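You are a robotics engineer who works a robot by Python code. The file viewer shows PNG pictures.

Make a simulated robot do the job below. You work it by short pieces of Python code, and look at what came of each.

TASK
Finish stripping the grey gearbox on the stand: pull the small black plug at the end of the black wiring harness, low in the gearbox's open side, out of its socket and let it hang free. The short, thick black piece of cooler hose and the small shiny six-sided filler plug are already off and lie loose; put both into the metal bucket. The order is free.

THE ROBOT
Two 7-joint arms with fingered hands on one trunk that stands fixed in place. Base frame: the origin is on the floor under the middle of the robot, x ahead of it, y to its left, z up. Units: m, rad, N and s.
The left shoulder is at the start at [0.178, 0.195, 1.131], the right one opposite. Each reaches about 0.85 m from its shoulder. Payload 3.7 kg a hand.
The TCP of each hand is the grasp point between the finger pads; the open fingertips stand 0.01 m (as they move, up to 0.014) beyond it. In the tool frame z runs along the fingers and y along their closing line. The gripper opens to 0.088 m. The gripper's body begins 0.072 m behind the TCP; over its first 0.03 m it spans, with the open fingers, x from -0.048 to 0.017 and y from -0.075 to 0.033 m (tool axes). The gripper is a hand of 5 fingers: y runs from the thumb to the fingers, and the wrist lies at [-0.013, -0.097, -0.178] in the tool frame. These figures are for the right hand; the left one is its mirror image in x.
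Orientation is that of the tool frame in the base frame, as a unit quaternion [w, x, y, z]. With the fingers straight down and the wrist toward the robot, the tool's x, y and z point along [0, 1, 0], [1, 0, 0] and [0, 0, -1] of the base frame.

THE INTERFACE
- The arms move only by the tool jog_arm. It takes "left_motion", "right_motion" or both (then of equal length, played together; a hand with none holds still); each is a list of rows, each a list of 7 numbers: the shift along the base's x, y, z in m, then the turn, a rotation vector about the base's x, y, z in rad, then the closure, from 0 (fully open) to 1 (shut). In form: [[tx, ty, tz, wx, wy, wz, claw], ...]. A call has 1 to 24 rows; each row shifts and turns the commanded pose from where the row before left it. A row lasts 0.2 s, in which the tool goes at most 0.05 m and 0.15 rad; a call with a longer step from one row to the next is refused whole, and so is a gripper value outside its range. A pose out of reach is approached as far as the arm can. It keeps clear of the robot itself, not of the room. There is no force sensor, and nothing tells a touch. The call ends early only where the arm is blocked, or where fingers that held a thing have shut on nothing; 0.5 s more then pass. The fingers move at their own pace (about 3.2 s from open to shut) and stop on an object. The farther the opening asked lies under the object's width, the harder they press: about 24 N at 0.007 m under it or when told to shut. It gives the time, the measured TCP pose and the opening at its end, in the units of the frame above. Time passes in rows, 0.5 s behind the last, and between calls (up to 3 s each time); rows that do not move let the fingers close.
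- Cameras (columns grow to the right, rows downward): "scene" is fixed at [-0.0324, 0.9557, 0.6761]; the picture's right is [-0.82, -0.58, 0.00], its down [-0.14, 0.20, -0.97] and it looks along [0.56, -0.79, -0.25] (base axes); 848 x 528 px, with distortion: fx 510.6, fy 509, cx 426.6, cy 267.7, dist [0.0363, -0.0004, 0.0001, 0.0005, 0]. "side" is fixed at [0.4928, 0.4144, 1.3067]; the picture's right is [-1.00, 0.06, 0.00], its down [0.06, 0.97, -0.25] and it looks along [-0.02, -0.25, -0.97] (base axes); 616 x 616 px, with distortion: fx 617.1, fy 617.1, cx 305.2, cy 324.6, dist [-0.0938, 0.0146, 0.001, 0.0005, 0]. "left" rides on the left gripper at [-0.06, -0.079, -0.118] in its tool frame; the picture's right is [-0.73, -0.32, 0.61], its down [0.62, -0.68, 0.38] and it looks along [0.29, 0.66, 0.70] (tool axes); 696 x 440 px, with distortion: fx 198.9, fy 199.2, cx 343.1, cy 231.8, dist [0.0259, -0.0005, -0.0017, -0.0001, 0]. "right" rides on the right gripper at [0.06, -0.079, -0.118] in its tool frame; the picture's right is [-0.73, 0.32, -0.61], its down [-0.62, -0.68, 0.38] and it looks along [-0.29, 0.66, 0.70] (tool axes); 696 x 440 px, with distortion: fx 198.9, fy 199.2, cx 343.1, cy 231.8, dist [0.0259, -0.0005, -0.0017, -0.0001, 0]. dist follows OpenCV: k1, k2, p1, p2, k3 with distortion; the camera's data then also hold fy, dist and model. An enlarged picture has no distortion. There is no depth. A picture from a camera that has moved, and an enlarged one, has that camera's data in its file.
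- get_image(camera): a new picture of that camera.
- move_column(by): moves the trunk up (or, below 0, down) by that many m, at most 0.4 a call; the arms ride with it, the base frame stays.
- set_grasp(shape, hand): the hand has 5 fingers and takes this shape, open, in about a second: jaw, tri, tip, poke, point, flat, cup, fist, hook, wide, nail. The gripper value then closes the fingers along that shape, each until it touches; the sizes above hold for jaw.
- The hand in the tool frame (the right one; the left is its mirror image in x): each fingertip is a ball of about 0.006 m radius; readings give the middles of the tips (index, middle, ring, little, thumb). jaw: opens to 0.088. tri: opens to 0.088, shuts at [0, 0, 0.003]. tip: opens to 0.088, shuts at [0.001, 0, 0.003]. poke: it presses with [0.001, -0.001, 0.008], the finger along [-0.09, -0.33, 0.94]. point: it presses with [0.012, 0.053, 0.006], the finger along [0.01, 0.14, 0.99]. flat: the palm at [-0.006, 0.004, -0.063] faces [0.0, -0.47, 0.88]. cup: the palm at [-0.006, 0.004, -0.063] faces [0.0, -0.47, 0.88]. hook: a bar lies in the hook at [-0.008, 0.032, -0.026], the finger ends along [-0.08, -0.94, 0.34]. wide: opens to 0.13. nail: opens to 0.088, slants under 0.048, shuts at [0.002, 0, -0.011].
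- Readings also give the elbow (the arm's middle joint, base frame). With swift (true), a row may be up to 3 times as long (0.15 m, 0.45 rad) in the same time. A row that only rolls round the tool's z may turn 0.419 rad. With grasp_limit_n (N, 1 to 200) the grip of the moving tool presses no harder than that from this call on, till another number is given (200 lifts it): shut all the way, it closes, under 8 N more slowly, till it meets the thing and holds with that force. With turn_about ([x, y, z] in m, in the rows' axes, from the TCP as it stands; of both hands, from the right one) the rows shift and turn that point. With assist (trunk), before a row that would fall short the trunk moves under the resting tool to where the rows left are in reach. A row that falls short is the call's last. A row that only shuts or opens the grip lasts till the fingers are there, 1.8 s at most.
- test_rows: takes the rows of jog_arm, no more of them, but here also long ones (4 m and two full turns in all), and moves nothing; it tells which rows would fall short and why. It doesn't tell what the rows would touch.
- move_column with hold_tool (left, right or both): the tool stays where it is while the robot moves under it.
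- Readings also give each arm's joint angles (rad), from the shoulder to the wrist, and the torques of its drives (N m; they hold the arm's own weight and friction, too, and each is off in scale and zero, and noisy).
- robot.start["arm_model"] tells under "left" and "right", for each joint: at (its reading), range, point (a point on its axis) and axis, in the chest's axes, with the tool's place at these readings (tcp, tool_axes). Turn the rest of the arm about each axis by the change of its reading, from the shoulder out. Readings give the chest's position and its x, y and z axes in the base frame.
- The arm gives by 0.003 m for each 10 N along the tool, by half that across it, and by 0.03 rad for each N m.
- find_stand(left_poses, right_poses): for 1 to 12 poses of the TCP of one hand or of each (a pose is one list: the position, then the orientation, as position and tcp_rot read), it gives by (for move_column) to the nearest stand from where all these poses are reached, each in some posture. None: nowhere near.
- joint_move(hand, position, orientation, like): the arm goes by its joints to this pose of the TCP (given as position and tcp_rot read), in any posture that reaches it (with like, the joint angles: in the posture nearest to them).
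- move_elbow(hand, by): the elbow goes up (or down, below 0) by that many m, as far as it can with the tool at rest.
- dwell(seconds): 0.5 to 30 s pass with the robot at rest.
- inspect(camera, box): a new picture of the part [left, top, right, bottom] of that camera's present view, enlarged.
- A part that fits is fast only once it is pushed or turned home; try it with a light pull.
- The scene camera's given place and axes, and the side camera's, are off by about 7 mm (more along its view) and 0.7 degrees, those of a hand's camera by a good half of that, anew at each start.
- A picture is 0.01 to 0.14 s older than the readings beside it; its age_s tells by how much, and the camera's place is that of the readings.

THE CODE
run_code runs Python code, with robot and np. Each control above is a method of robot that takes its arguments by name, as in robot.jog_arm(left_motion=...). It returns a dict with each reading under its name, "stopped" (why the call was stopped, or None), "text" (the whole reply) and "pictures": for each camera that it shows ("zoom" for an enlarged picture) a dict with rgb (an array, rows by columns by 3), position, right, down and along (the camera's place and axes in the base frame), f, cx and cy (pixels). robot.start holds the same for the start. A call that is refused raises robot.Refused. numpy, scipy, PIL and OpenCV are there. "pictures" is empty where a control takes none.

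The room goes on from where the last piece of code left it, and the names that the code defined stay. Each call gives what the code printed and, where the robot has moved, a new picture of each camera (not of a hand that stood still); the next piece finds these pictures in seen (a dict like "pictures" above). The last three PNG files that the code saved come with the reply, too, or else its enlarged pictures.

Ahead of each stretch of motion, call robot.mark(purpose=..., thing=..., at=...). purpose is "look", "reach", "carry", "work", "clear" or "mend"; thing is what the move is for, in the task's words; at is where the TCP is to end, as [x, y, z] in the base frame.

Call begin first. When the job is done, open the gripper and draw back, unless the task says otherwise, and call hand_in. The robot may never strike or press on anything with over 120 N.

Request:
begin()

```text
The code runs in /workdir/runs/start0.
t: 0.0
left_position: [0.3085, 0.3023, 0.7223]
left_tcp_rot: [0.001, 0.707, 0.707, 0.0]
left_width: 0.0876
left_shape: jaw
left_fingertips: [[-0.0055, 0.0498, 0.0012], [0.01, 0.0497, 0.0037], [0.0227, 0.05, 0.0], [0.0357, 0.0476, -0.0157], [-0.0002, -0.0503, 0.0012]]
left_joint angles: [-0.766, 0.562, 0.318, 2.491, 0.246, -0.688, 0.429]
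left_joint torques: [-6.21, 2.9, 3.13, 4.98, -0.07, 0.37, 0.0]
left_elbow: [-0.0712, 0.3813, 1.0085]
right_position: [0.3606, 0.0545, 0.7675]
right_tcp_rot: [0.0, 0.707, 0.707, 0.0]
right_width: 0.0877
right_shape: jaw
right_fingertips: [[0.0045, 0.049, 0.0016], [-0.0091, 0.0509, 0.0032], [-0.0234, 0.0497, 0.0005], [-0.0361, 0.0481, -0.0156], [-0.0001, -0.0506, 0.0015]]
right_joint angles: [0.042, -0.04, -0.986, 2.318, -0.826, -1.569, 0.621]
right_joint torques: [-0.79, -5.41, -2.5, 5.7, -0.26, 0.45, 0.0]
right_elbow: [0.0616, -0.1577, 0.8201]
trunk travel left (down, up): [-0.155, 0.261]
chest position: [0.16, 0.0, 1.14]
chest axes: [[0.9007, 0.0, -0.4344], [0.0, 1.0, 0.0], [0.4344, 0.0, 0.9007]]
at 0 s; pictures: scene, right, left, side
```

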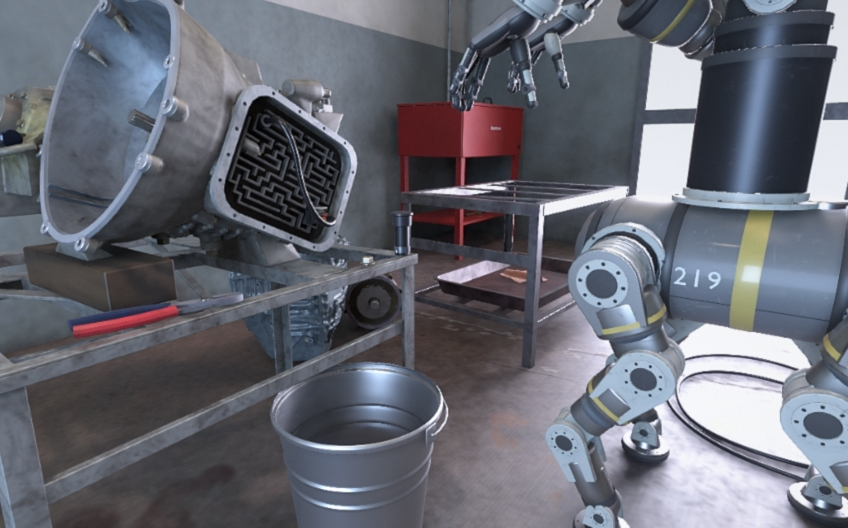

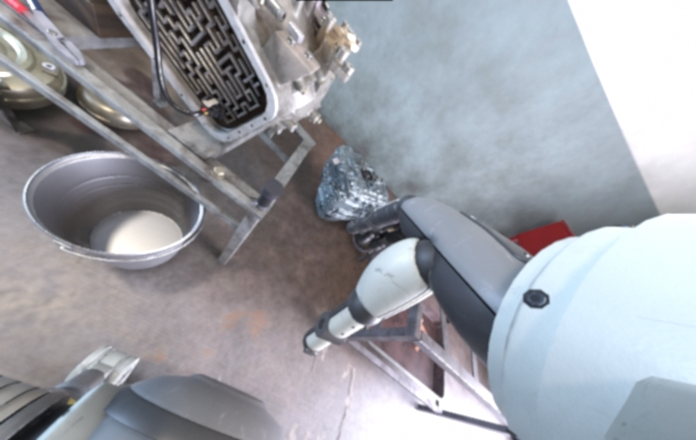

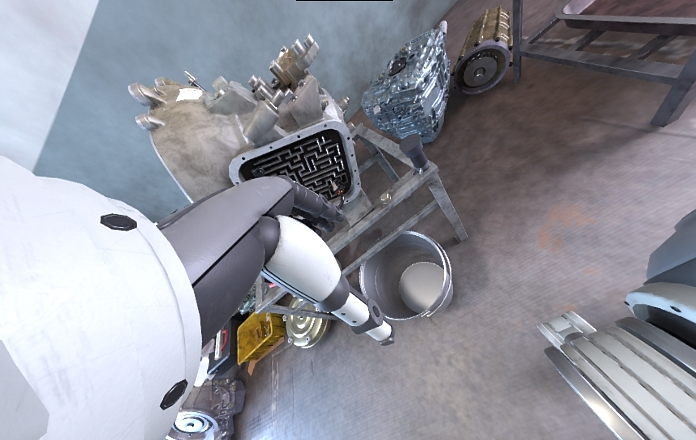

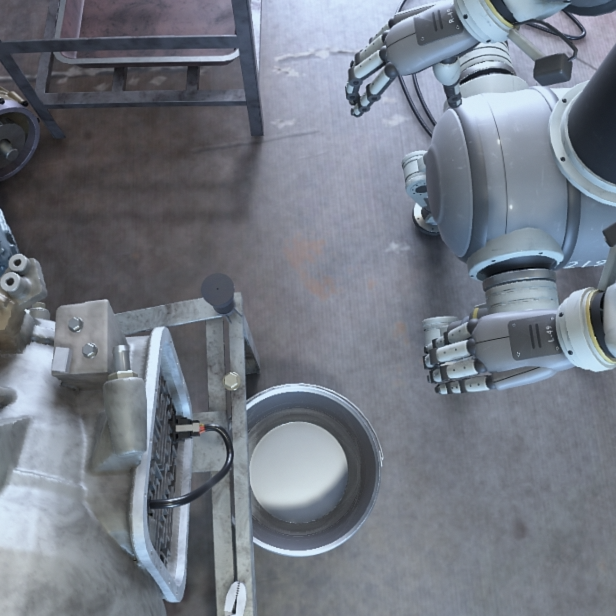

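```python
from PIL import Image
print(robot.start.keys())
print(robot.start["arm_model"])
for k,v in robot.start["pictures"].items():
    print(k,{a:(b if a!='rgb' else b.shape) for a,b in v.items()})
Z={}
def insp(cam,box,name):
    r=robot.inspect(camera=cam,box=box)
    p=r["pictures"]["zoom"]; Z[name]=p
    Image.fromarray(p["rgb"]).save(name+".png")
    print(name,{a:(b if a!='rgb' else b.shape) for a,b in p.items()})
    return p
insp("scene",[270,170,430,290],"s1")
insp("side",[150,370,270,490],"d1")
insp("side",[170,260,280,410],"d2")
```

```text
dict_keys(['stopped', 'text', 't', 'left_position', 'left_tcp_rot', 'left_width', 'left_shape', 'left_fingertips', 'left_joint angles', 'left_joint torques', 'left_elbow', 'right_position', 'right_tcp_rot', 'right_width', 'right_shape', 'right_fingertips', 'right_joint angles', 'right_joint torques', 'right_elbow', 'trunk travel left (down, up)', 'chest position', 'chest axes', 'pictures', 'arm_model'])
{'left': {'at': [-0.76533, 0.56252, 0.31765, 2.49006, 0.24609, -0.68714, 0.429], 'range': [[-1.15192, 2.96706], [-0.40143, 2.56563], [-2.56563, 2.56563], [0.03491, 2.51327], [-2.86234, 2.86234], [-2.00713, 2.00713], [-3.00197, 3.00197]], 'point': [[0.02, 0.125, 0.0], [0.02, 0.195, 0.0], [-0.0385, 0.2482, -0.0609], [-0.151, 0.3804, -0.2192], [-0.0491, 0.3705, -0.2275], [0.1497, 0.3154, -0.1943], [0.1986, 0.3154, -0.2195]], 'axis': [[0.0, -1.0, 0.0], [0.7211, 0.0, -0.6928], [0.5861, -0.5333, 0.61], [-0.1258, -0.8036, -0.5817], [-0.9514, 0.2638, -0.1587], [-0.1904, -0.9094, -0.3698], [-0.889, -0.0001, 0.458]], 'slides': [False, False, False, False, False, False, False], 'tcp': [0.3142, 0.3028, -0.3124], 'tool_axes': [[0.0, 1.0, 0.0], [0.9007, 0.0, 0.4344], [0.4344, 0.0, -0.9007]]}, 'right': {'at': [0.04259, -0.04067, -0.98524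, 2.3185, -0.82519, -1.56835, 0.62221], 'range': [[-1.15192, 2.96706], [-0.40143, 2.56563], [-2.56563, 2.56563], [0.03491, 2.51327], [-2.86234, 2.86234], [-2.00713, 2.00713], [-3.00197, 3.00197]], 'point': [[0.02, -0.125, 0.0], [0.02, -0.195, 0.0], [0.0243, -0.1909, -0.0997], [0.0507, -0.1565, -0.3305], [0.0997, -0.0813, -0.2804], [0.178, 0.0405, -0.1299], [0.2269, 0.0405, -0.1551]], 'axis': [[0.0, -1.0, 0.0], [-0.9991, 0.0, -0.0426], [0.0426, 0.0406, -0.9983], [0.8336, -0.5522, 0.0131], [0.3749, 0.583, 0.7208], [0.2675, -0.8125, 0.518], [0.8886, 0.0001, -0.4587]], 'slides': [False, False, False, False, False, False, False], 'tcp': [0.3424, 0.0531, -0.2481], 'tool_axes': [[-0.0001, 1.0, -0.0002], [0.9011, 0.0002, 0.4336], [0.4336, -0.0001, -0.9011]]}}
scene {'position': array([-0.0324,  0.9557,  0.6761]), 'right': array([-0.8161, -0.5779,  0.    ]), 'down': array([-0.1442,  0.2037, -0.9684]), 'along': array([ 0.5596, -0.7903, -0.2496]), 'f': 510.6, 'cx': 426.6, 'cy': 267.7, 'fy': 509.0, 'dist': array([ 0.0363, -0.0004,  0.0001,  0.0005,  0.    ]), 'model': 'radial', 'age_s': 0.045, 'rgb': (528, 848, 3)}
right {'position': array([0.2831, 0.1127, 0.8856]), 'right': array([ 0.3247, -0.726 ,  0.6063]), 'down': array([-0.6815, -0.6241, -0.3823]), 'along': array([ 0.6559, -0.289 , -0.6973]), 'f': 198.9, 'cx': 343.1, 'cy': 231.8, 'fy': 199.2, 'dist': array([ 0.0259, -0.0005, -0.0017, -0.0001,  0.    ]), 'model': 'radial', 'age_s': 0.043, 'rgb': (440, 696, 3)}
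left {'position': array([0.2274, 0.2422, 0.8412]), 'right': array([-0.3232, -0.7255, -0.6076]), 'down': array([-0.6806,  0.6243, -0.3834]), 'along': array([ 0.6574,  0.2896, -0.6956]), 'f': 198.9, 'cx': 343.1, 'cy': 231.8, 'fy': 199.2, 'dist': array([ 0.0259, -0.0005, -0.0017, -0.0001,  0.    ]), 'model': 'radial', 'age_s': 0.036, 'rgb': (440, 696, 3)}
side {'position': array([0.4928, 0.4144, 1.3067]), 'right': array([-0.9979,  0.0642,  0.    ]), 'down': array([ 0.0621,  0.9656, -0.2523]), 'along': array([-0.0162, -0.2518, -0.9676]), 'f': 617.1, 'cx': 305.2, 'cy': 324.6, 'fy': 617.1, 'dist': array([-0.0938,  0.0146,  0.001 ,  0.0005,  0.    ]), 'model': 'radial', 'age_s': 0.023, 'rgb': (616, 616, 3)}
s1 {'position': array([-0.0324,  0.9557,  0.6761]), 'right': array([-0.8161, -0.5779,  0.    ]), 'down': array([-0.1442,  0.2037, -0.9684]), 'along': array([ 0.5596, -0.7903, -0.2496]), 'f': 2237.5, 'cx': 758.4, 'cy': 428.8, 'age_s': 0.045, 'rgb': (527, 848, 3)}
d1 {'position': array([0.4928, 0.4144, 1.3067]), 'right': array([-0.9979,  0.0642,  0.    ]), 'down': array([ 0.0621,  0.9656, -0.2523]), 'along': array([-0.0162, -0.2518, -0.9676]), 'f': 3116.6, 'cx': 793.8, 'cy': -229.6, 'age_s': 0.023, 'rgb': (616, 616, 3)}
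d2 {'position': array([0.4928, 0.4144, 1.3067]), 'right': array([-0.9979,  0.0642,  0.    ]), 'down': array([ 0.0621,  0.9656, -0.2523]), 'along': array([-0.0162, -0.2518, -0.9676]), 'f': 2518.8, 'cx': 636.9, 'cy': 265.5, 'age_s': 0.023, 'rgb': (616, 616, 3)}
at 0 s; pictures: s1.png, d1.png, d2.png
```

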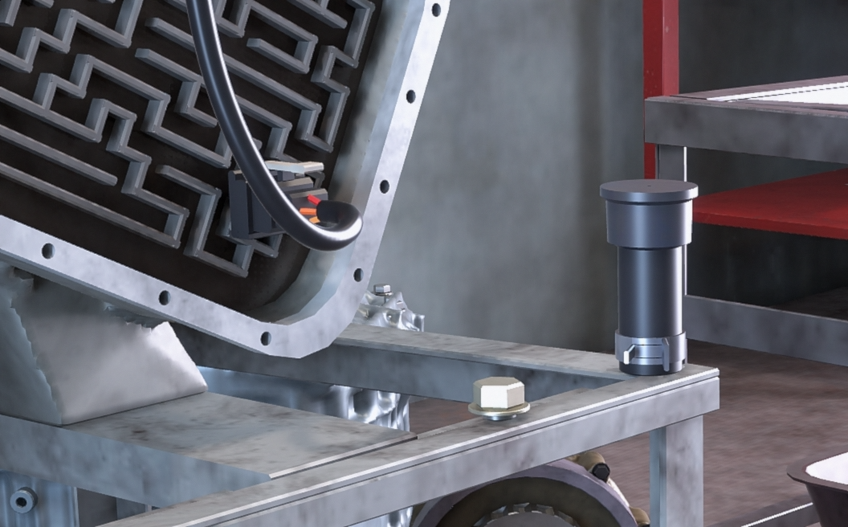

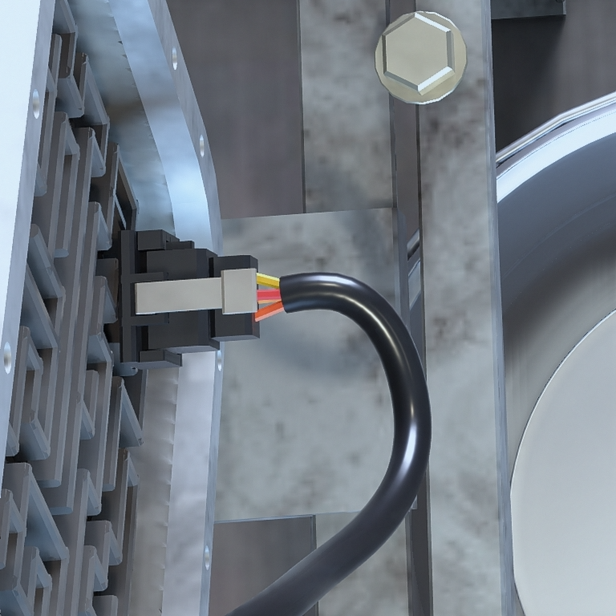

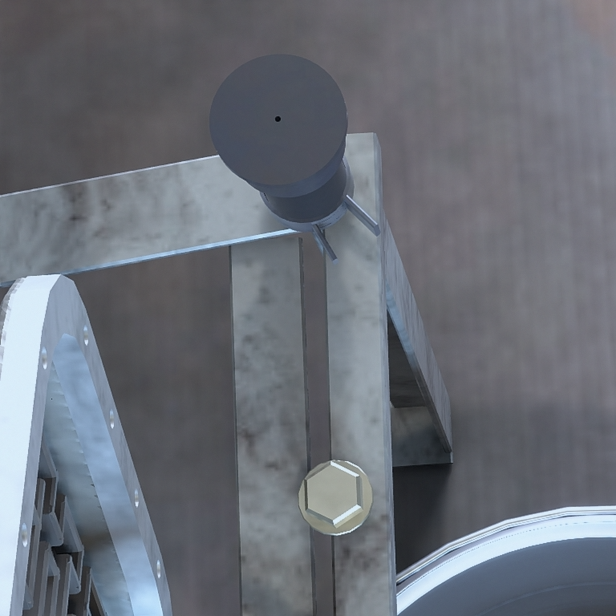

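```python
insp("scene",[290,195,350,235],"s2")
insp("left",[315,170,365,210],"l1")
insp("right",[180,90,235,130],"r1")
```

```text
s2 {'position': array([-0.0324,  0.9557,  0.6761]), 'right': array([-0.8161, -0.5779,  0.    ]), 'down': array([-0.1442,  0.2037, -0.9684]), 'along': array([ 0.5596, -0.7903, -0.2496]), 'f': 6703.4, 'cx': 1820.9, 'cy': 956.5, 'age_s': 0.045, 'rgb': (527, 848, 3)}
l1 {'position': array([0.2274, 0.2422, 0.8412]), 'right': array([-0.3232, -0.7255, -0.6076]), 'down': array([-0.6806,  0.6243, -0.3834]), 'along': array([ 0.6574,  0.2896, -0.6956]), 'f': 2206.4, 'cx': 382.4, 'cy': 681.4, 'age_s': 0.036, 'rgb': (441, 696, 3)}
r1 {'position': array([0.2831, 0.1127, 0.8856]), 'right': array([ 0.3247, -0.726 ,  0.6063]), 'down': array([-0.6815, -0.6241, -0.3823]), 'along': array([ 0.6559, -0.289 , -0.6973]), 'f': 2229.1, 'cx': 1832.5, 'cy': 1549.6, 'age_s': 0.043, 'rgb': (441, 696, 3)}
at 0 s; pictures: s2.png, l1.png, r1.png
```

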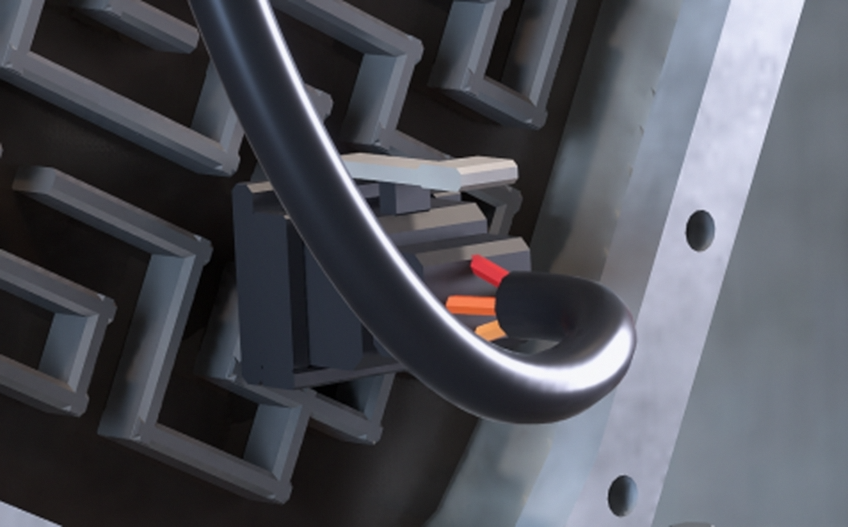

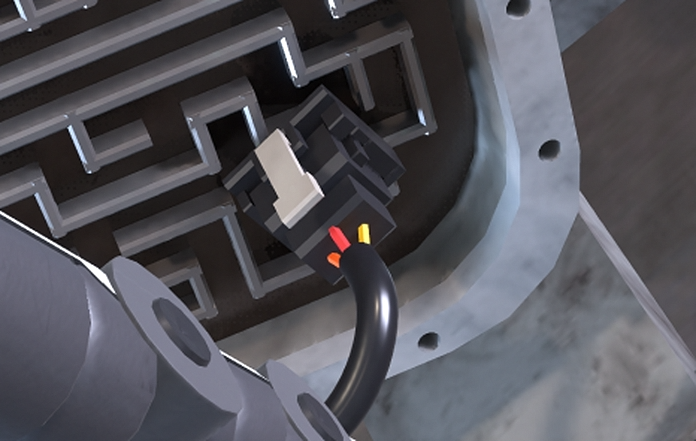

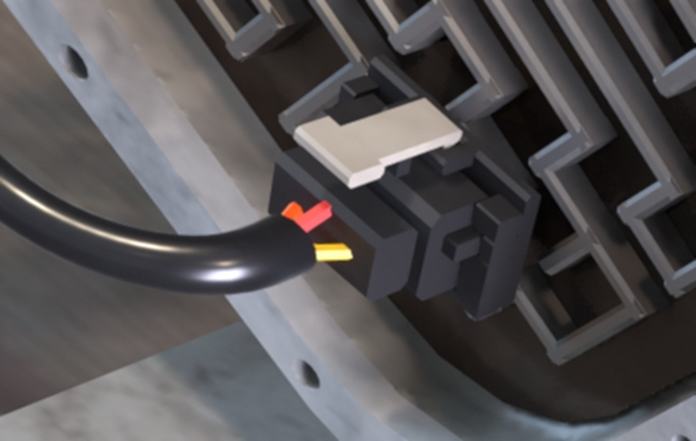

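```python
insp("left",[365,125,455,210],"l2")
insp("right",[200,155,300,220],"r2")
insp("scene",[350,200,430,275],"s3")
```

```text
l2 {'position': array([0.2274, 0.2422, 0.8412]), 'right': array([-0.3232, -0.7255, -0.6076]), 'down': array([-0.6806,  0.6243, -0.3834]), 'along': array([ 0.6574,  0.2896, -0.6956]), 'f': 1041.8, 'cx': 0.3, 'cy': 552.9, 'age_s': 0.036, 'rgb': (441, 696, 3)}
r2 {'position': array([0.2831, 0.1127, 0.8856]), 'right': array([ 0.3247, -0.726 ,  0.6063]), 'down': array([-0.6815, -0.6241, -0.3823]), 'along': array([ 0.6559, -0.289 , -0.6973]), 'f': 1355.3, 'cx': 974.9, 'cy': 518.6, 'age_s': 0.043, 'rgb': (441, 696, 3)}
s3 {'position': array([-0.0324,  0.9557,  0.6761]), 'right': array([-0.8161, -0.5779,  0.    ]), 'down': array([-0.1442,  0.2037, -0.9684]), 'along': array([ 0.5596, -0.7903, -0.2496]), 'f': 3576.1, 'cx': 679.9, 'cy': 475.5, 'age_s': 0.045, 'rgb': (527, 848, 3)}
at 0 s; pictures: l2.png, r2.png, s3.png
```

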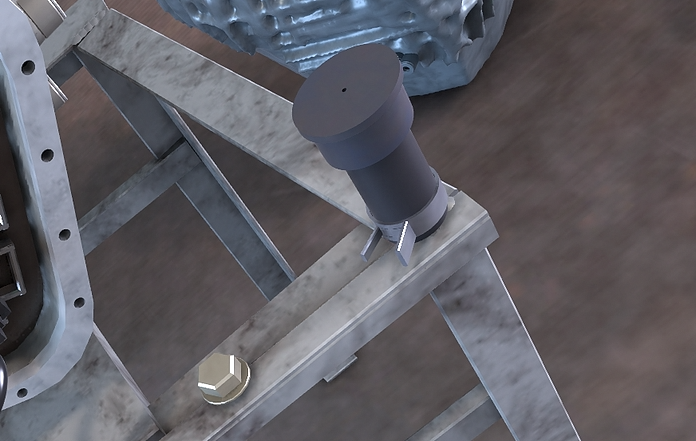

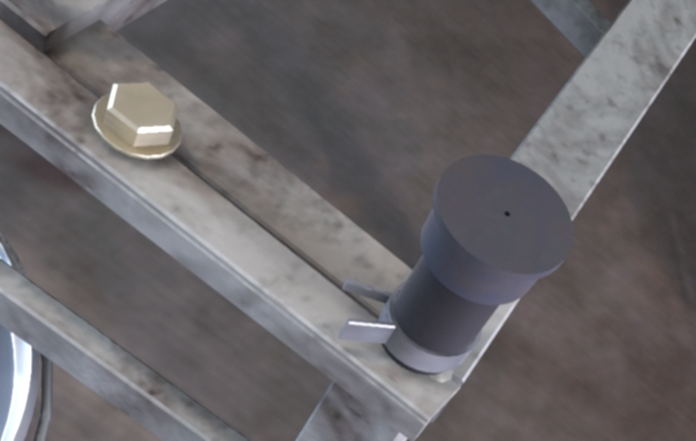

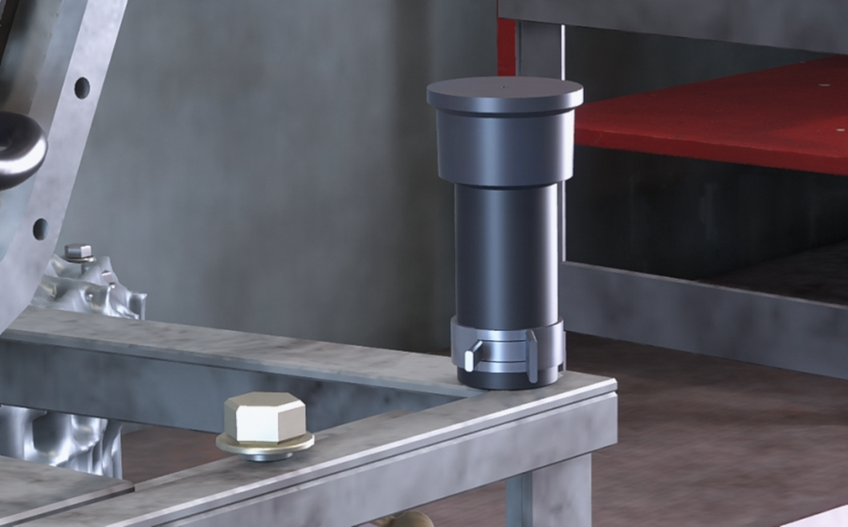

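```python
import cv2
from scipy.spatial.transform import Rotation as Rot
from scipy.optimize import least_squares
np.set_printoptions(precision=4,suppress=True,linewidth=160)
for k,v in robot.start["pictures"].items(): Z[k]=v
def nrm(p,uv):
    if 'dist' in p and p.get('dist') is not None:
        K=np.array([[p['f'],0,p['cx']],[0,p['fy'],p['cy']],[0,0,1]])
        return cv2.undistortPoints(np.array([[uv]],float),K,np.array(p['dist']))[0,0]
    return np.array([(uv[0]-p['cx'])/p['f'],(uv[1]-p['cy'])/p['f']])
def camR(p):
    M=np.array([p['right'],p['down'],p['along']]).T
    U,S,Vt=np.linalg.svd(M); return U@Vt
def ray(p,uv):
    n=nrm(p,uv); d=camR(p)@np.array([n[0],n[1],1]); return np.array(p['position']),d/np.linalg.norm(d)
def tri(obs):
    A=np.zeros((3,3));b=np.zeros(3);rs=[]
    for n,uv in obs:
        o,d=ray(Z[n],uv);M=np.eye(3)-np.outer(d,d);A+=M;b+=M@o;rs.append((o,M))
    x=np.linalg.solve(A,b)
    return x,[round(1000*np.linalg.norm(M@(x-o)),1) for o,M in rs]
OBS={
'padR':[('d1',(256,268)),('l1',(324,196)),('r1',(349,182)),('s2',(517,161))],
'padL':[('d1',(257,313)),('l1',(288,226)),('r1',(295,130)),('s2',(459,168))],
'latR':[('d1',(135,283)),('l1',(279,129)),('r1',(462,131))],
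'latL':[('d1',(136,313)),('l1',(255,150)),('r1',(424,97))],
'hose':[('d2',(278,119)),('l2',(344,90)),('r2',(507,213.5)),('s3',(505,87))],
'fill':[('d2',(333,494)),('l2',(216,369)),('r2',(141,106)),('s3',(264,398))],
'h1':[('s2',(700,230)),('l1',(517,6)),('d1',(174,57))],
'h2':[('s2',(622,495)),('l1',(549,150)),('d1',(201,146))],
'h3':[('s1',(265,338)),('l1',(428,341)),('d1',(219,360)),('r1',(306,374))],
'h4':[('s1',(164,297)),('d1',(207,557)),('r1',(74,61))],
'corner':[('s3',(617,380)),('l2',(487,210)),('d2',(379,134))],
}
for k,o in OBS.items(): print(k,*tri(o))
```

```text
padR [0.6168 0.3314 0.555 ] [np.float64(1.9), np.float64(7.3), np.float64(5.5), np.float64(3.7)]
padL [0.617  0.3419 0.5555] [np.float64(2.2), np.float64(7.5), np.float64(5.3), np.float64(3.5)]
latR [0.6442 0.332  0.5553] [np.float64(3.3), np.float64(7.2), np.float64(5.3)]
latL [0.6439 0.3391 0.5558] [np.float64(3.3), np.float64(7.3), np.float64(5.5)]
hose [0.5923 0.1533 0.5283] [np.float64(2.0), np.float64(8.6), np.float64(6.0), np.float64(3.8)]
fill [0.5864 0.2652 0.4584] [np.float64(2.0), np.float64(8.3), np.float64(6.5), np.float64(4.3)]
h1 [0.6416 0.2743 0.5384] [np.float64(2.6), np.float64(5.6), np.float64(4.8)]
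h2 [0.6417 0.2916 0.5026] [np.float64(2.7), np.float64(5.5), np.float64(4.7)]
h3 [0.6386 0.3471 0.4848] [np.float64(3.6), np.float64(7.8), np.float64(1.8), np.float64(6.1)]
h4 [0.6366 0.4002 0.5097] [np.float64(2.7), np.float64(1.7), np.float64(3.2)]
corner [0.5702 0.1295 0.4409] [np.float64(4.1), np.float64(6.7), np.float64(5.1)]
at 0 s; pictures: none, as the robot has not moved
```

```python
def Rq(q): return Rot.from_quat([q[1],q[2],q[3],q[0]]).as_matrix()
def proj(p,X):
    c=camR(p).T@(np.array(X)-np.array(p['position']))
    if p.get('dist') is not None:
        K=np.array([[p['f'],0,p['cx']],[0,p['fy'],p['cy']],[0,0,1]])
        return cv2.projectPoints(c[None],np.zeros(3),np.zeros(3),K,np.array(p['dist']))[0][0,0]
    return np.array([p['f']*c[0]/c[2]+p['cx'],p['f']*c[1]/c[2]+p['cy']])
S=robot.start
tips={h:[np.array(S[h+'_position'])+Rq(S[h+'_tcp_rot'])@np.array(t) for t in S[h+'_fingertips']] for h in('left','right')}
def overlay(name,pts,r=None,out=None):
    p=Z[name];im=p['rgb'].copy()
    for X in pts:
        uv=proj(p,X); d=(np.array(X)-p['position'])@p['along']
        if d<=0: continue
        c=(int(round(uv[0]*16)),int(round(uv[1]*16)))
        if abs(uv).max()>5000: continue
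        cv2.circle(im,c,24,(255,0,0),-1,cv2.LINE_AA,4)
        if r: cv2.circle(im,c,int(16*r*p['f']/d),(0,255,0),1,cv2.LINE_AA,4)
    Image.fromarray(im).save((out or name+'_o')+'.png')
def insp(cam,box,name,save=True):
    r=robot.inspect(camera=cam,box=[int(b) for b in box])
    p=r["pictures"]["zoom"]; Z[name]=p
    if save: Image.fromarray(p["rgb"]).save(name+".png")
    return p
insp("scene",[440,40,580,125],"s4",False); overlay('s4',tips['left']+tips['right'],0.006)
insp("side",[410,300,520,410],"d3",False); overlay('d3',tips['left']+tips['right'],0.006)
insp("side",[335,10,475,150],"d4",False); overlay('d4',tips['left']+tips['right'],0.006)
```

```text
at 0 s; pictures: s4_o.png, d3_o.png, d4_o.png
```

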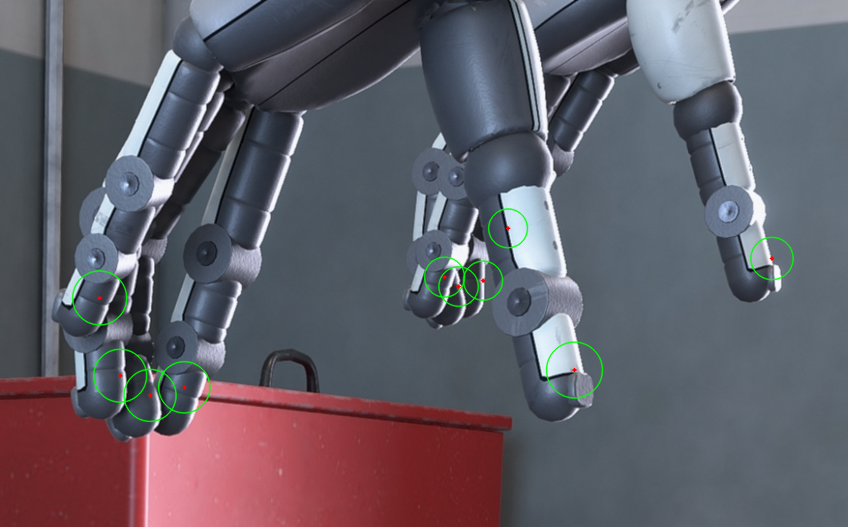

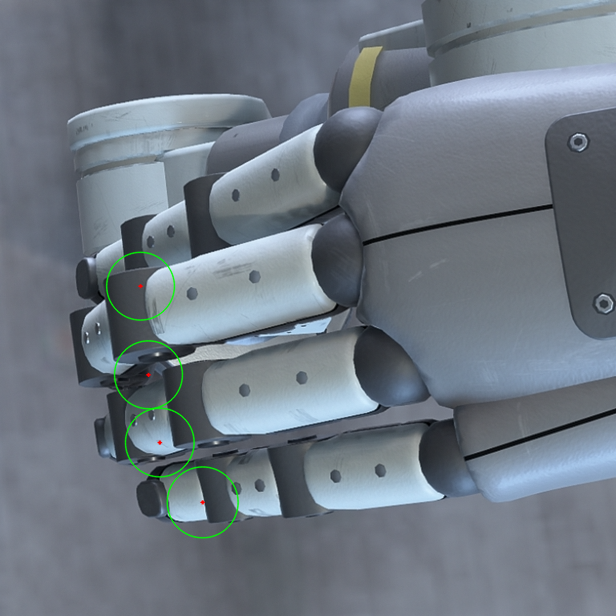

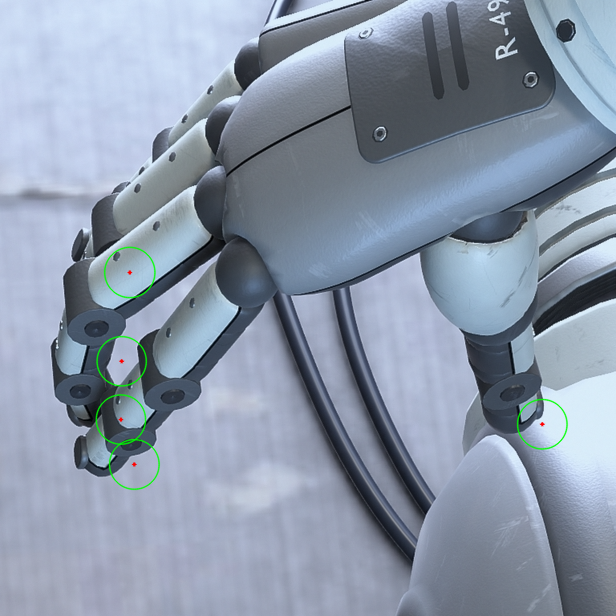

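```python
insp("left",[345,300,425,355],"l3",False); overlay('l3',tips['left'],0.006)
insp("right",[275,310,355,365],"r3",False); overlay('r3',tips['right'],0.006)
insp("scene",[190,70,380,260],"s5")
```

```text
at 0 s; pictures: l3_o.png, r3_o.png, s5.png
```

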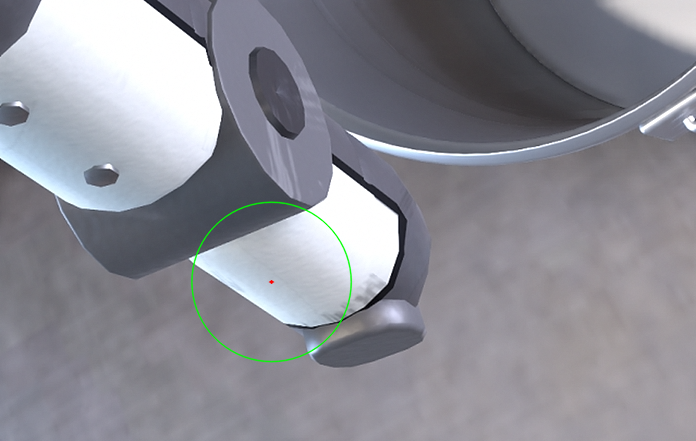

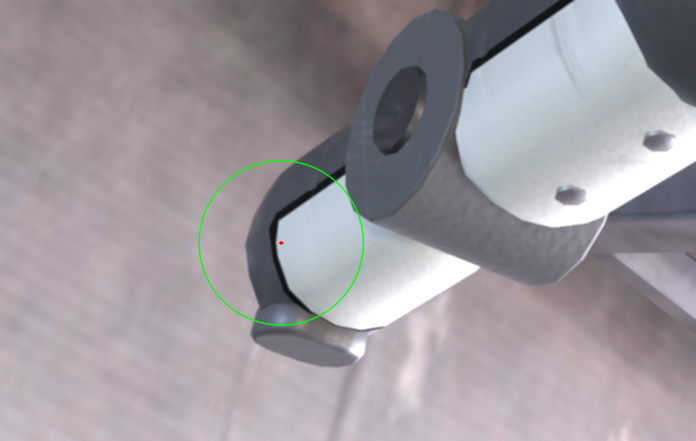

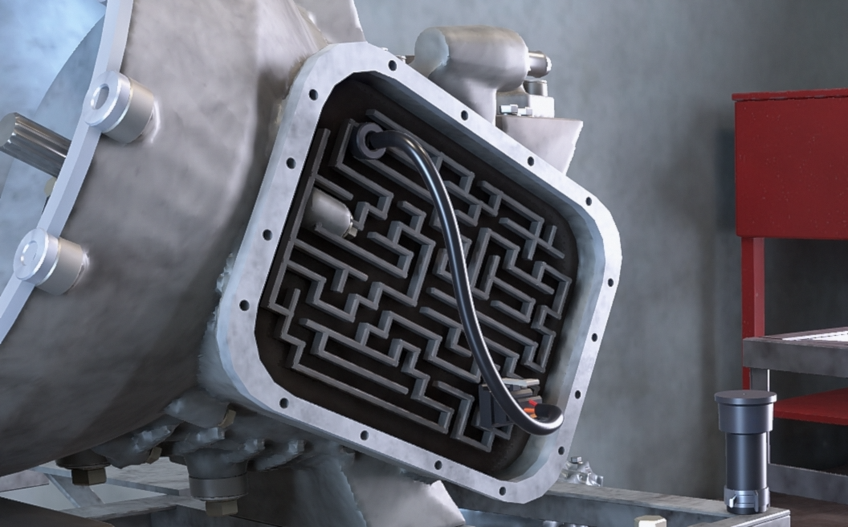

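```python
insp("left",[220,110,380,215],"l4")
insp("right",[95,0,300,150],"r4")
insp("side",[90,320,290,610],"d5")
```

```text
at 0 s; pictures: l4.png, r4.png, d5.png
```

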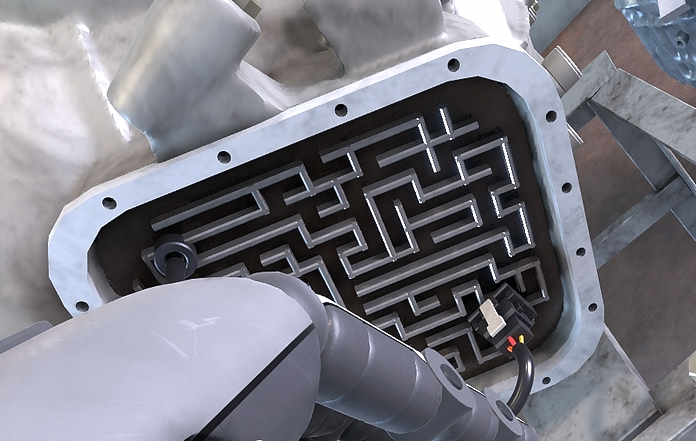

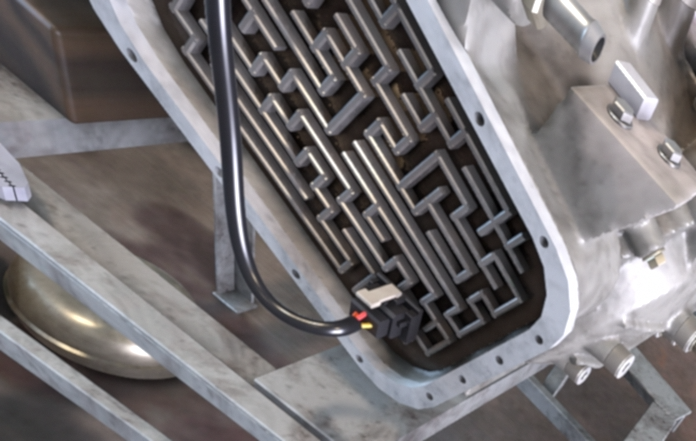

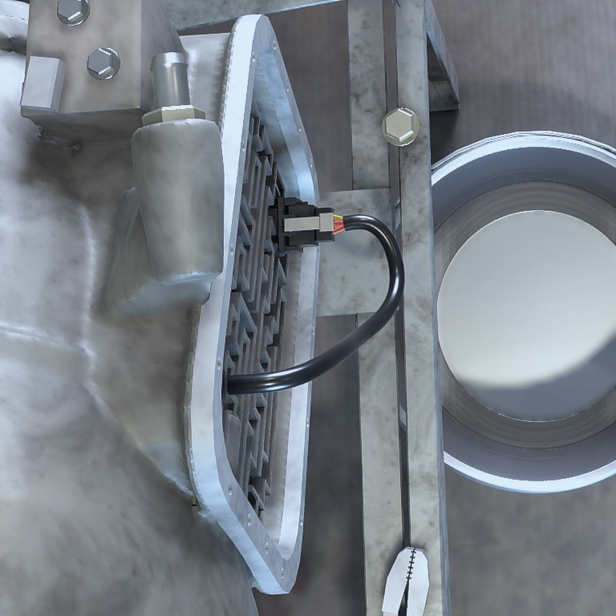

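```python
OBS.update({
'T1':[('s5',(393,65)),('l4',(108,203))],
'T2':[('s5',(464,115)),('l4',(224,157))],
'T3':[('s5',(530,161)),('l4',(341,110)),('r4',(480,119)),('d1',(7,357))],
'T4':[('s5',(588,201)),('l4',(454,65)),('r4',(544,242)),('d1',(36,103))],
'R1':[('s5',(611,283)),('l4',(551,116)),('r4',(540,340)),('d2',(44,359))],
'R2':[('s5',(595,337)),('l4',(567,188)),('r4',(499,360)),('d2',(85,336))],
'R3':[('s2',(700,230)),('l1',(517,6)),('r4',(462,379)),('d2',(112,418))],
'R4':[('s2',(622,495)),('l1',(549,150)),('r4',(430,397)),('d2',(136,498))],
'B4':[('s5',(284,403)),('r4',(133,55))],
'L1':[('s5',(313,94)),('l4',(82,306))],
'rthj':[('r3',(399,110)),('s4',(727,211)),('d4',(511,392))],
})
for k in ['T3','T4','R1','R2','R3','R4']:
    X,_=tri(OBS[k][:3]); print(k,X,proj(Z['d1'],X),proj(Z['d2'],X))
for k in ['h3','padR']:
    X,_=tri([o for o in OBS[k] if o[0][0]!='d']); print(k,X,proj(Z['d1'],X),proj(Z['d2'],X))
```

```text
T3 [0.6397 0.3089 0.6889] [25.5405 86.7857] [ 16.0016 521.1993]
T4 [0.6394 0.2585 0.6641] [  54.0586 -131.6506] [ 39.0496 344.6615]
R1 [0.6394 0.2397 0.6104] [ 107.48   -159.3969] [ 82.2241 322.2373]
R2 [0.6385 0.2575 0.5752] [143.4229 -53.6147] [111.2728 407.7292]
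R3 [0.6389 0.2755 0.5387] [172.4291  46.5216] [134.7152 488.6582]
R4 [0.639  0.2926 0.5028] [199.568  134.8799] [156.6486 560.0684]
h3 [0.6388 0.3464 0.4849] [216.3338 350.3701] [170.1985 734.2251]
padR [0.6169 0.3306 0.5552] [254.1429 256.6182] [200.7554 658.4559]
at 0 s; pictures: none, as the robot has not moved
```

```python
OBS.update({
'T2':[('s5',(464,115)),('l4',(224,157)),('d1',(7,357))],
'T3':[('s5',(530,161)),('l4',(341,110)),('r4',(480,119)),('d1',(36,103))],
'T4':[('s5',(588,201)),('l4',(454,65)),('r4',(544,242)),('d2',(44,359))],
'R1':[('s5',(611,283)),('l4',(551,116)),('r4',(540,340)),('d2',(85,336))],
'R2':[('s5',(595,337)),('l4',(567,188)),('r4',(499,360)),('d2',(112,418))],
'R3':[('s2',(700,230)),('l1',(517,6)),('r4',(462,379)),('d2',(136,498))],
'R4':[('s2',(622,495)),('l1',(549,150)),('r4',(430,397)),('d2',(158,569))],
})
OBS.pop('h1',None);OBS.pop('h2',None)
tl=np.array([[-0.005,0.049,0.002],[0.009,0.05,0.003],[0.023,0.05,0],[0.036,0.048,-0.016],[0,-0.0503,0.0012]])
tr=tl*[-1,1,1]
TL=[np.array(S['left_position'])+Rq(S['left_tcp_rot'])@t for t in tl]
TR=[np.array(S['right_position'])+Rq(S['right_tcp_rot'])@t for t in tr]
KN=[('s4',(555,393),TL[4]),('s4',(747,281),TR[4]),('s4',(171,410),TL[0]),('s4',(101,393),TL[2]),('s4',(82,312),TL[3]),('s4',(426,299),TR[0]),
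('d4',(508,409),TR[4]),('d4',(103,452),TR[0]),('l3',(350,247),TL[4]),('r3',(328,247),TR[4])]
CAM={'s':'scene','d':'side','l':'left','r':'right'}
def camof(n): return n if n in CAM.values() else CAM[n[0]]
cams=['scene','side','left','right']
def corr(p,c):  # correction in camera frame
    R=camR(p); return np.array(p['position'])+R@c[:3], R@Rot.from_rotvec(c[3:]).as_matrix()
def BA():
    keys=list(OBS)
    x0=np.concatenate([np.zeros(24)]+[tri(OBS[k])[0] for k in keys])
    pre=[(i,cams.index(camof(n)),camR(Z[n]),np.array(Z[n]['position']),nrm(Z[n],uv)) for i,k in enumerate(keys) for n,uv in OBS[k]]
    pre2=[(X,cams.index(camof(n)),camR(Z[n]),np.array(Z[n]['position']),nrm(Z[n],uv)) for n,uv,X in KN]
    def f(x):
        C=x[:24].reshape(4,6);P=x[24:].reshape(-1,3);r=[]
        dR=[Rot.from_rotvec(c[3:]).as_matrix() for c in C]
        for i,ci,R,o,n in pre:
            c=(R@dR[ci]).T@(P[i]-o-R@C[ci,:3]); r+=list((c[:2]-n*c[2])/0.0004)
        for X,ci,R,o,n in pre2:
            c=(R@dR[ci]).T@(X-o-R@C[ci,:3]); r+=list((c[:2]-n*c[2])/0.0008)
        for ci in range(4):
            s=1 if ci<2 else 0.6
            r+=list(C[ci,:3]/(np.array([0.004,0.004,0.007])*s))+list(C[ci,3:]/(0.008*s))
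        return np.array(r)
    res=least_squares(f,x0,loss='soft_l1',x_scale=0.001)
    C=res.x[:24].reshape(4,6);P=dict(zip(keys,res.x[24:].reshape(-1,3)))
    r=f(res.x)
    return dict(zip(cams,C)),P,r,len(pre)
CC,P,r,n=BA()
for k in CC: print(k,CC[k])
for k in P: print(k,P[k])
print(np.round(r[:2*n]*0.4,1)); print(np.round(r[2*n:-24]*0.8,1))
```

```text
scene [-0.0005 -0.0006  0.0009  0.0044  0.008  -0.0053]
side [ 0.0006  0.0002  0.0028 -0.002   0.0086  0.0091]
left [-0.005   0.0046  0.0056 -0.0088 -0.0033  0.0006]
right [-0.0029 -0.0024 -0.0037  0.0011  0.0064  0.0018]
padR [0.6092 0.3343 0.56  ]
padL [0.6093 0.3446 0.5606]
latR [0.6378 0.3358 0.5597]
latL [0.6375 0.3429 0.5602]
hose [0.5835 0.1595 0.5351]
fill [0.5784 0.2693 0.4658]
h3 [0.6303 0.3496 0.4911]
h4 [0.6306 0.399  0.5153]
corner [0.5584 0.1394 0.4504]
T1 [0.6313 0.4134 0.7413]
T2 [0.6312 0.3639 0.7168]
T3 [0.6309 0.3129 0.6919]
T4 [0.6306 0.2635 0.6676]
R1 [0.6304 0.2451 0.6149]
R2 [0.6298 0.2623 0.5803]
R3 [0.6301 0.28   0.5443]
R4 [0.6303 0.2968 0.509 ]
B4 [0.6314 0.4996 0.564 ]
L1 [0.6322 0.4659 0.723 ]
rthj [0.3157 0.0623 0.7844]
[ 0.1  0.  -0.5 -0.5 -0.  -0.1  0.2  1.1 -0.  -0.3 -0.6 -0.2 -0.2 -0.   0.1  0.6  0.1  0.1 -0.2 -0.1  0.1  0.2  0.2  0.1 -0.2  0.1  0.3  0.1 -0.   0.2  0.1
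 -0.3 -0.2  0.2 -0.2 -0.1  0.2 -0.3 -0.5  0.1  0.2 -0.1  0.1  0.2 -0.  -0.1  0.2  0.1 -0.   0.   0.1 -0.1  0.  -0.1 -0.   0.2 -0.   0.2  0.1 -0.3  0.2  0.5
 -0.4  0.  -0.1 -0.3  0.2  0.1  0.2  0.  -0.1  0.2 -0.2 -0.   0.4  0.1 -0.   0.1  0.  -0.1 -0.2  0.   0.3  0.3 -0.3  0.2  0.1 -0.2 -0.1 -0.2 -0.4 -0.2  0.3
  0.  -0.4 -0.  -0.1 -0.4 -0.2  0.  -0.  -0.2  0.   0.1  0.2  0.1 -0.2 -0.2  0.3  0.1  0.1 -0.   0.1  0.1 -0.1  0.1  0.5 -0.1 -0.2 -0.4 -0.  -0.1 -0.1 -0.2
 -0.1  0.2  0.   0.  -0.  -0.   0.1  0.   0.  -0.   0.   0.1]
[ 0.  -0.4  1.1 -0.2 -0.8 -0.3  0.1  0.1 -0.5  0.5 -0.4 -0.1  0.6 -0.1 -0.1  0.6  0.4 -0.3 -0.5  0. ]
at 0 s; pictures: none, as the robot has not moved
```

```python
def pose(n):
    return corr(Z[n],CC[camof(n)])
def ray2(n,uv):
    o,R=pose(n);m=nrm(Z[n],uv);d=R@np.array([m[0],m[1],1]);return o,d/np.linalg.norm(d)
def tri2(obs):
    A=np.zeros((3,3));b=np.zeros(3);rs=[]
    for n,uv in obs:
        o,d=ray2(n,uv);M=np.eye(3)-np.outer(d,d);A+=M;b+=M@o;rs.append((o,M))
    x=np.linalg.solve(A,b)
    return x,[float(round(1000*np.linalg.norm(M@(x-o)),1)) for o,M in rs]
def onpl(n,uv,ax,val):
    o,d=ray2(n,uv);return o+d*(val-o[ax])/d[ax]
def proj2(n,X):
    p=Z[n];o,R=pose(n);c=R.T@(np.array(X)-o)
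    if p.get('dist') is not None:
        K=np.array([[p['f'],0,p['cx']],[0,p['fy'],p['cy']],[0,0,1]])
        return cv2.projectPoints(c[None],np.zeros(3),np.zeros(3),K,np.array(p['dist']))[0][0,0],c[2]
    return np.array([p['f']*c[0]/c[2]+p['cx'],p['f']*c[1]/c[2]+p['cy']]),c[2]
def ov(name,pts,r=None,out=None):
    p=Z[name];im=p['rgb'].copy()
    for X in pts:
        uv,d=proj2(name,X)
        if d<=0 or abs(uv).max()>5000: continue
        c=(int(round(uv[0]*16)),int(round(uv[1]*16)))
        cv2.circle(im,c,24,(255,0,0),-1,cv2.LINE_AA,4)
        if r: cv2.circle(im,c,int(16*r*p['f']/d),(0,255,0),1,cv2.LINE_AA,4)
    Image.fromarray(im).save((out or name+'_o')+'.png')
print('rear top -y',tri2([('r1',(378,241)),('l1',(357,193)),('d1',(252,256)),('s2',(528,250))]))
print('rear bot -y',tri2([('r1',(369,299)),('l1',(396,228))]))
print('rear top +y',tri2([('r1',(277,158)),('l1',(294,250)),('s2',(420,264))]))
print('rear bot +y',tri2([('r1',(268,212)),('l1',(334,283)),('d1',(259,338))]))
print('pad front -y',tri2([('r1',(383,167)),('l1',(310,175)),('d1',(222,270))]))
print('socket top -y',tri2([('r1',(540,195)),('l1',(324,86)),('d1',(121,230))]))
print('socket bot -y',tri2([('r1',(477,320)),('l1',(405,170))]))
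print('sleeve',tri2([('r1',(298,238)),('l1',(358,256)),('d1',(283,294)),('s2',(515,305))]))
# cable centre line
s_pts=[(372,141),(395,138),(420,155),(440,195),(453,245),(463,295),(477,345),(497,390),(520,418),(540,426),(556,418),(545,411)]
d_pts=[(228,384),(260,383),(290,378),(320,365),(350,345),(375,323),(392,300),(397,275),(393,250),(380,229),(362,221),(345,222)]
from scipy.interpolate import splprep,splev
tck,u=splprep(np.array(s_pts).T,s=0); sp=np.array(splev(np.linspace(0,1,300),tck)).T
cab=[]
for q in d_pts:
    c=[tri2([('d5',q),('s5',tuple(s))]) for s in sp]
    e=np.array([x[1][0] for x in c]); 
    idx=[i for i in range(300) if e[i]<=e[max(0,i-8):i+9].min() and e[i]<2]
    print(q,[(i,c[i][0],e[i]) for i in idx[:1]+idx[-1:]])
for uv in [(300,384),(382,468),(302,556),(255,543),(250,398),(355,410),(358,526)]:
    print(uv,[onpl('side',uv,2,z) for z in (0.25,0.28,0.3)])
for uv in [(272,412),(445,405),(360,448),(365,362)]:
    print(uv,[onpl('scene',uv,2,z) for z in (0.25,0.28,0.3)])
insp("side",[215,365,250,400],"d6")
insp("scene",[352,250,384,272],"s6")
insp("side",[165,405,215,450],"d7")
```

```text
rear top -y (array([0.6125, 0.3301, 0.5497]), [0.4, 1.2, 0.8, 1.1])
rear bot -y (array([0.614 , 0.3305, 0.536 ]), [0.0, 0.0])
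rear top +y (array([0.6133, 0.3488, 0.5495]), [0.7, 1.4, 0.8])
rear bot +y (array([0.6125, 0.3487, 0.5378]), [0.2, 0.2, 0.1])
pad front -y (array([0.6172, 0.3344, 0.56  ]), [0.2, 0.2, 0.3])
socket top -y (array([0.6414, 0.3227, 0.5571]), [0.3, 0.3, 0.1])
socket bot -y (array([0.6328, 0.323 , 0.5313]), [0.2, 0.2])
sleeve (array([0.6061, 0.3391, 0.5435]), [0.7, 0.3, 0.5, 0.6])
(228, 384) [(3, array([0.6372, 0.4232, 0.7015]), np.float64(0.2)), (4, array([0.6369, 0.423 , 0.7019]), np.float64(0.2))]
(260, 383) [(16, array([0.6224, 0.4238, 0.7022]), np.float64(0.0)), (16, array([0.6224, 0.4238, 0.7022]), np.float64(0.0))]
(290, 378) [(31, array([0.6097, 0.4226, 0.6977]), np.float64(0.0)), (31, array([0.6097, 0.4226, 0.6977]), np.float64(0.0))]
(320, 365) [(59, array([0.5985, 0.418 , 0.6823]), np.float64(0.0)), (59, array([0.5985, 0.418 , 0.6823]), np.float64(0.0))]
(350, 345) [(134, array([0.5916, 0.4097, 0.6315]), np.float64(0.0)), (134, array([0.5916, 0.4097, 0.6315]), np.float64(0.0))]
(375, 323) [(212, array([0.5855, 0.3985, 0.5764]), np.float64(0.0)), (212, array([0.5855, 0.3985, 0.5764]), np.float64(0.0))]
(392, 300) [(251, array([0.5785, 0.3859, 0.5507]), np.float64(0.1)), (251, array([0.5785, 0.3859, 0.5507]), np.float64(0.1))]
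(397, 275) [(271, array([0.5763, 0.3715, 0.5405]), np.float64(0.2)), (272, array([0.576 , 0.3712, 0.5403]), np.float64(0.2))]
(393, 250) [(283, array([0.5777, 0.3566, 0.5402]), np.float64(0.1)), (297, array([0.5773, 0.3573, 0.5467]), np.float64(0.2))]
(380, 229) [(289, array([0.5852, 0.3442, 0.5407]), np.float64(0.4)), (291, array([0.5851, 0.3443, 0.5417]), np.float64(0.4))]
(362, 221) [(283, array([0.5962, 0.3381, 0.536 ]), np.float64(0.2)), (296, array([0.5951, 0.3385, 0.5423]), np.float64(0.0))]
(345, 222) [(275, array([0.6068, 0.3376, 0.5328]), np.float64(0.2)), (299, array([0.6042, 0.3373, 0.5424]), np.float64(1.5))]
(300, 384) [array([0.4823, 0.2473, 0.25  ]), array([0.4825, 0.252 , 0.28  ]), array([0.4827, 0.2552, 0.3   ])]
(382, 468) [array([0.3558, 0.3993, 0.25  ]), array([0.3597, 0.3997, 0.28  ]), array([0.3623, 0.4   , 0.3   ])]
(302, 556) [array([0.4998, 0.5297, 0.25  ]), array([0.4996, 0.5264, 0.28  ]), array([0.4995, 0.5242, 0.3   ])]
(255, 543) [array([0.5749, 0.5037, 0.25  ]), array([0.5725, 0.5012, 0.28  ]), array([0.571 , 0.4995, 0.3   ])]
(250, 398) [array([0.5695, 0.2651, 0.25  ]), array([0.5673, 0.2694, 0.28  ]), array([0.5658, 0.2722, 0.3   ])]
(355, 410) [array([0.3919, 0.299 , 0.25  ]), array([0.3948, 0.3023, 0.28  ]), array([0.3967, 0.3044, 0.3   ])]
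(358, 526) [array([0.4046, 0.4896, 0.25  ]), array([0.4071, 0.4874, 0.28  ]), array([0.4088, 0.486 , 0.3   ])]
(272, 412) [array([0.5907, 0.49  , 0.25  ]), array([0.5469, 0.5227, 0.28  ]), array([0.5177, 0.5445, 0.3   ])]
(445, 405) [array([0.3775, 0.3115, 0.25  ]), array([0.3487, 0.3568, 0.28  ]), array([0.3296, 0.387 , 0.3   ])]
(360, 448) [array([0.4102, 0.4822, 0.25  ]), array([0.3791, 0.5154, 0.28  ]), array([0.3584, 0.5376, 0.3   ])]
(365, 362) [array([0.5956, 0.2631, 0.25  ]), array([0.5515, 0.3118, 0.28  ]), array([0.5221, 0.3442, 0.3   ])]
at 0 s; pictures: d6.png, s6.png, d7.png
```

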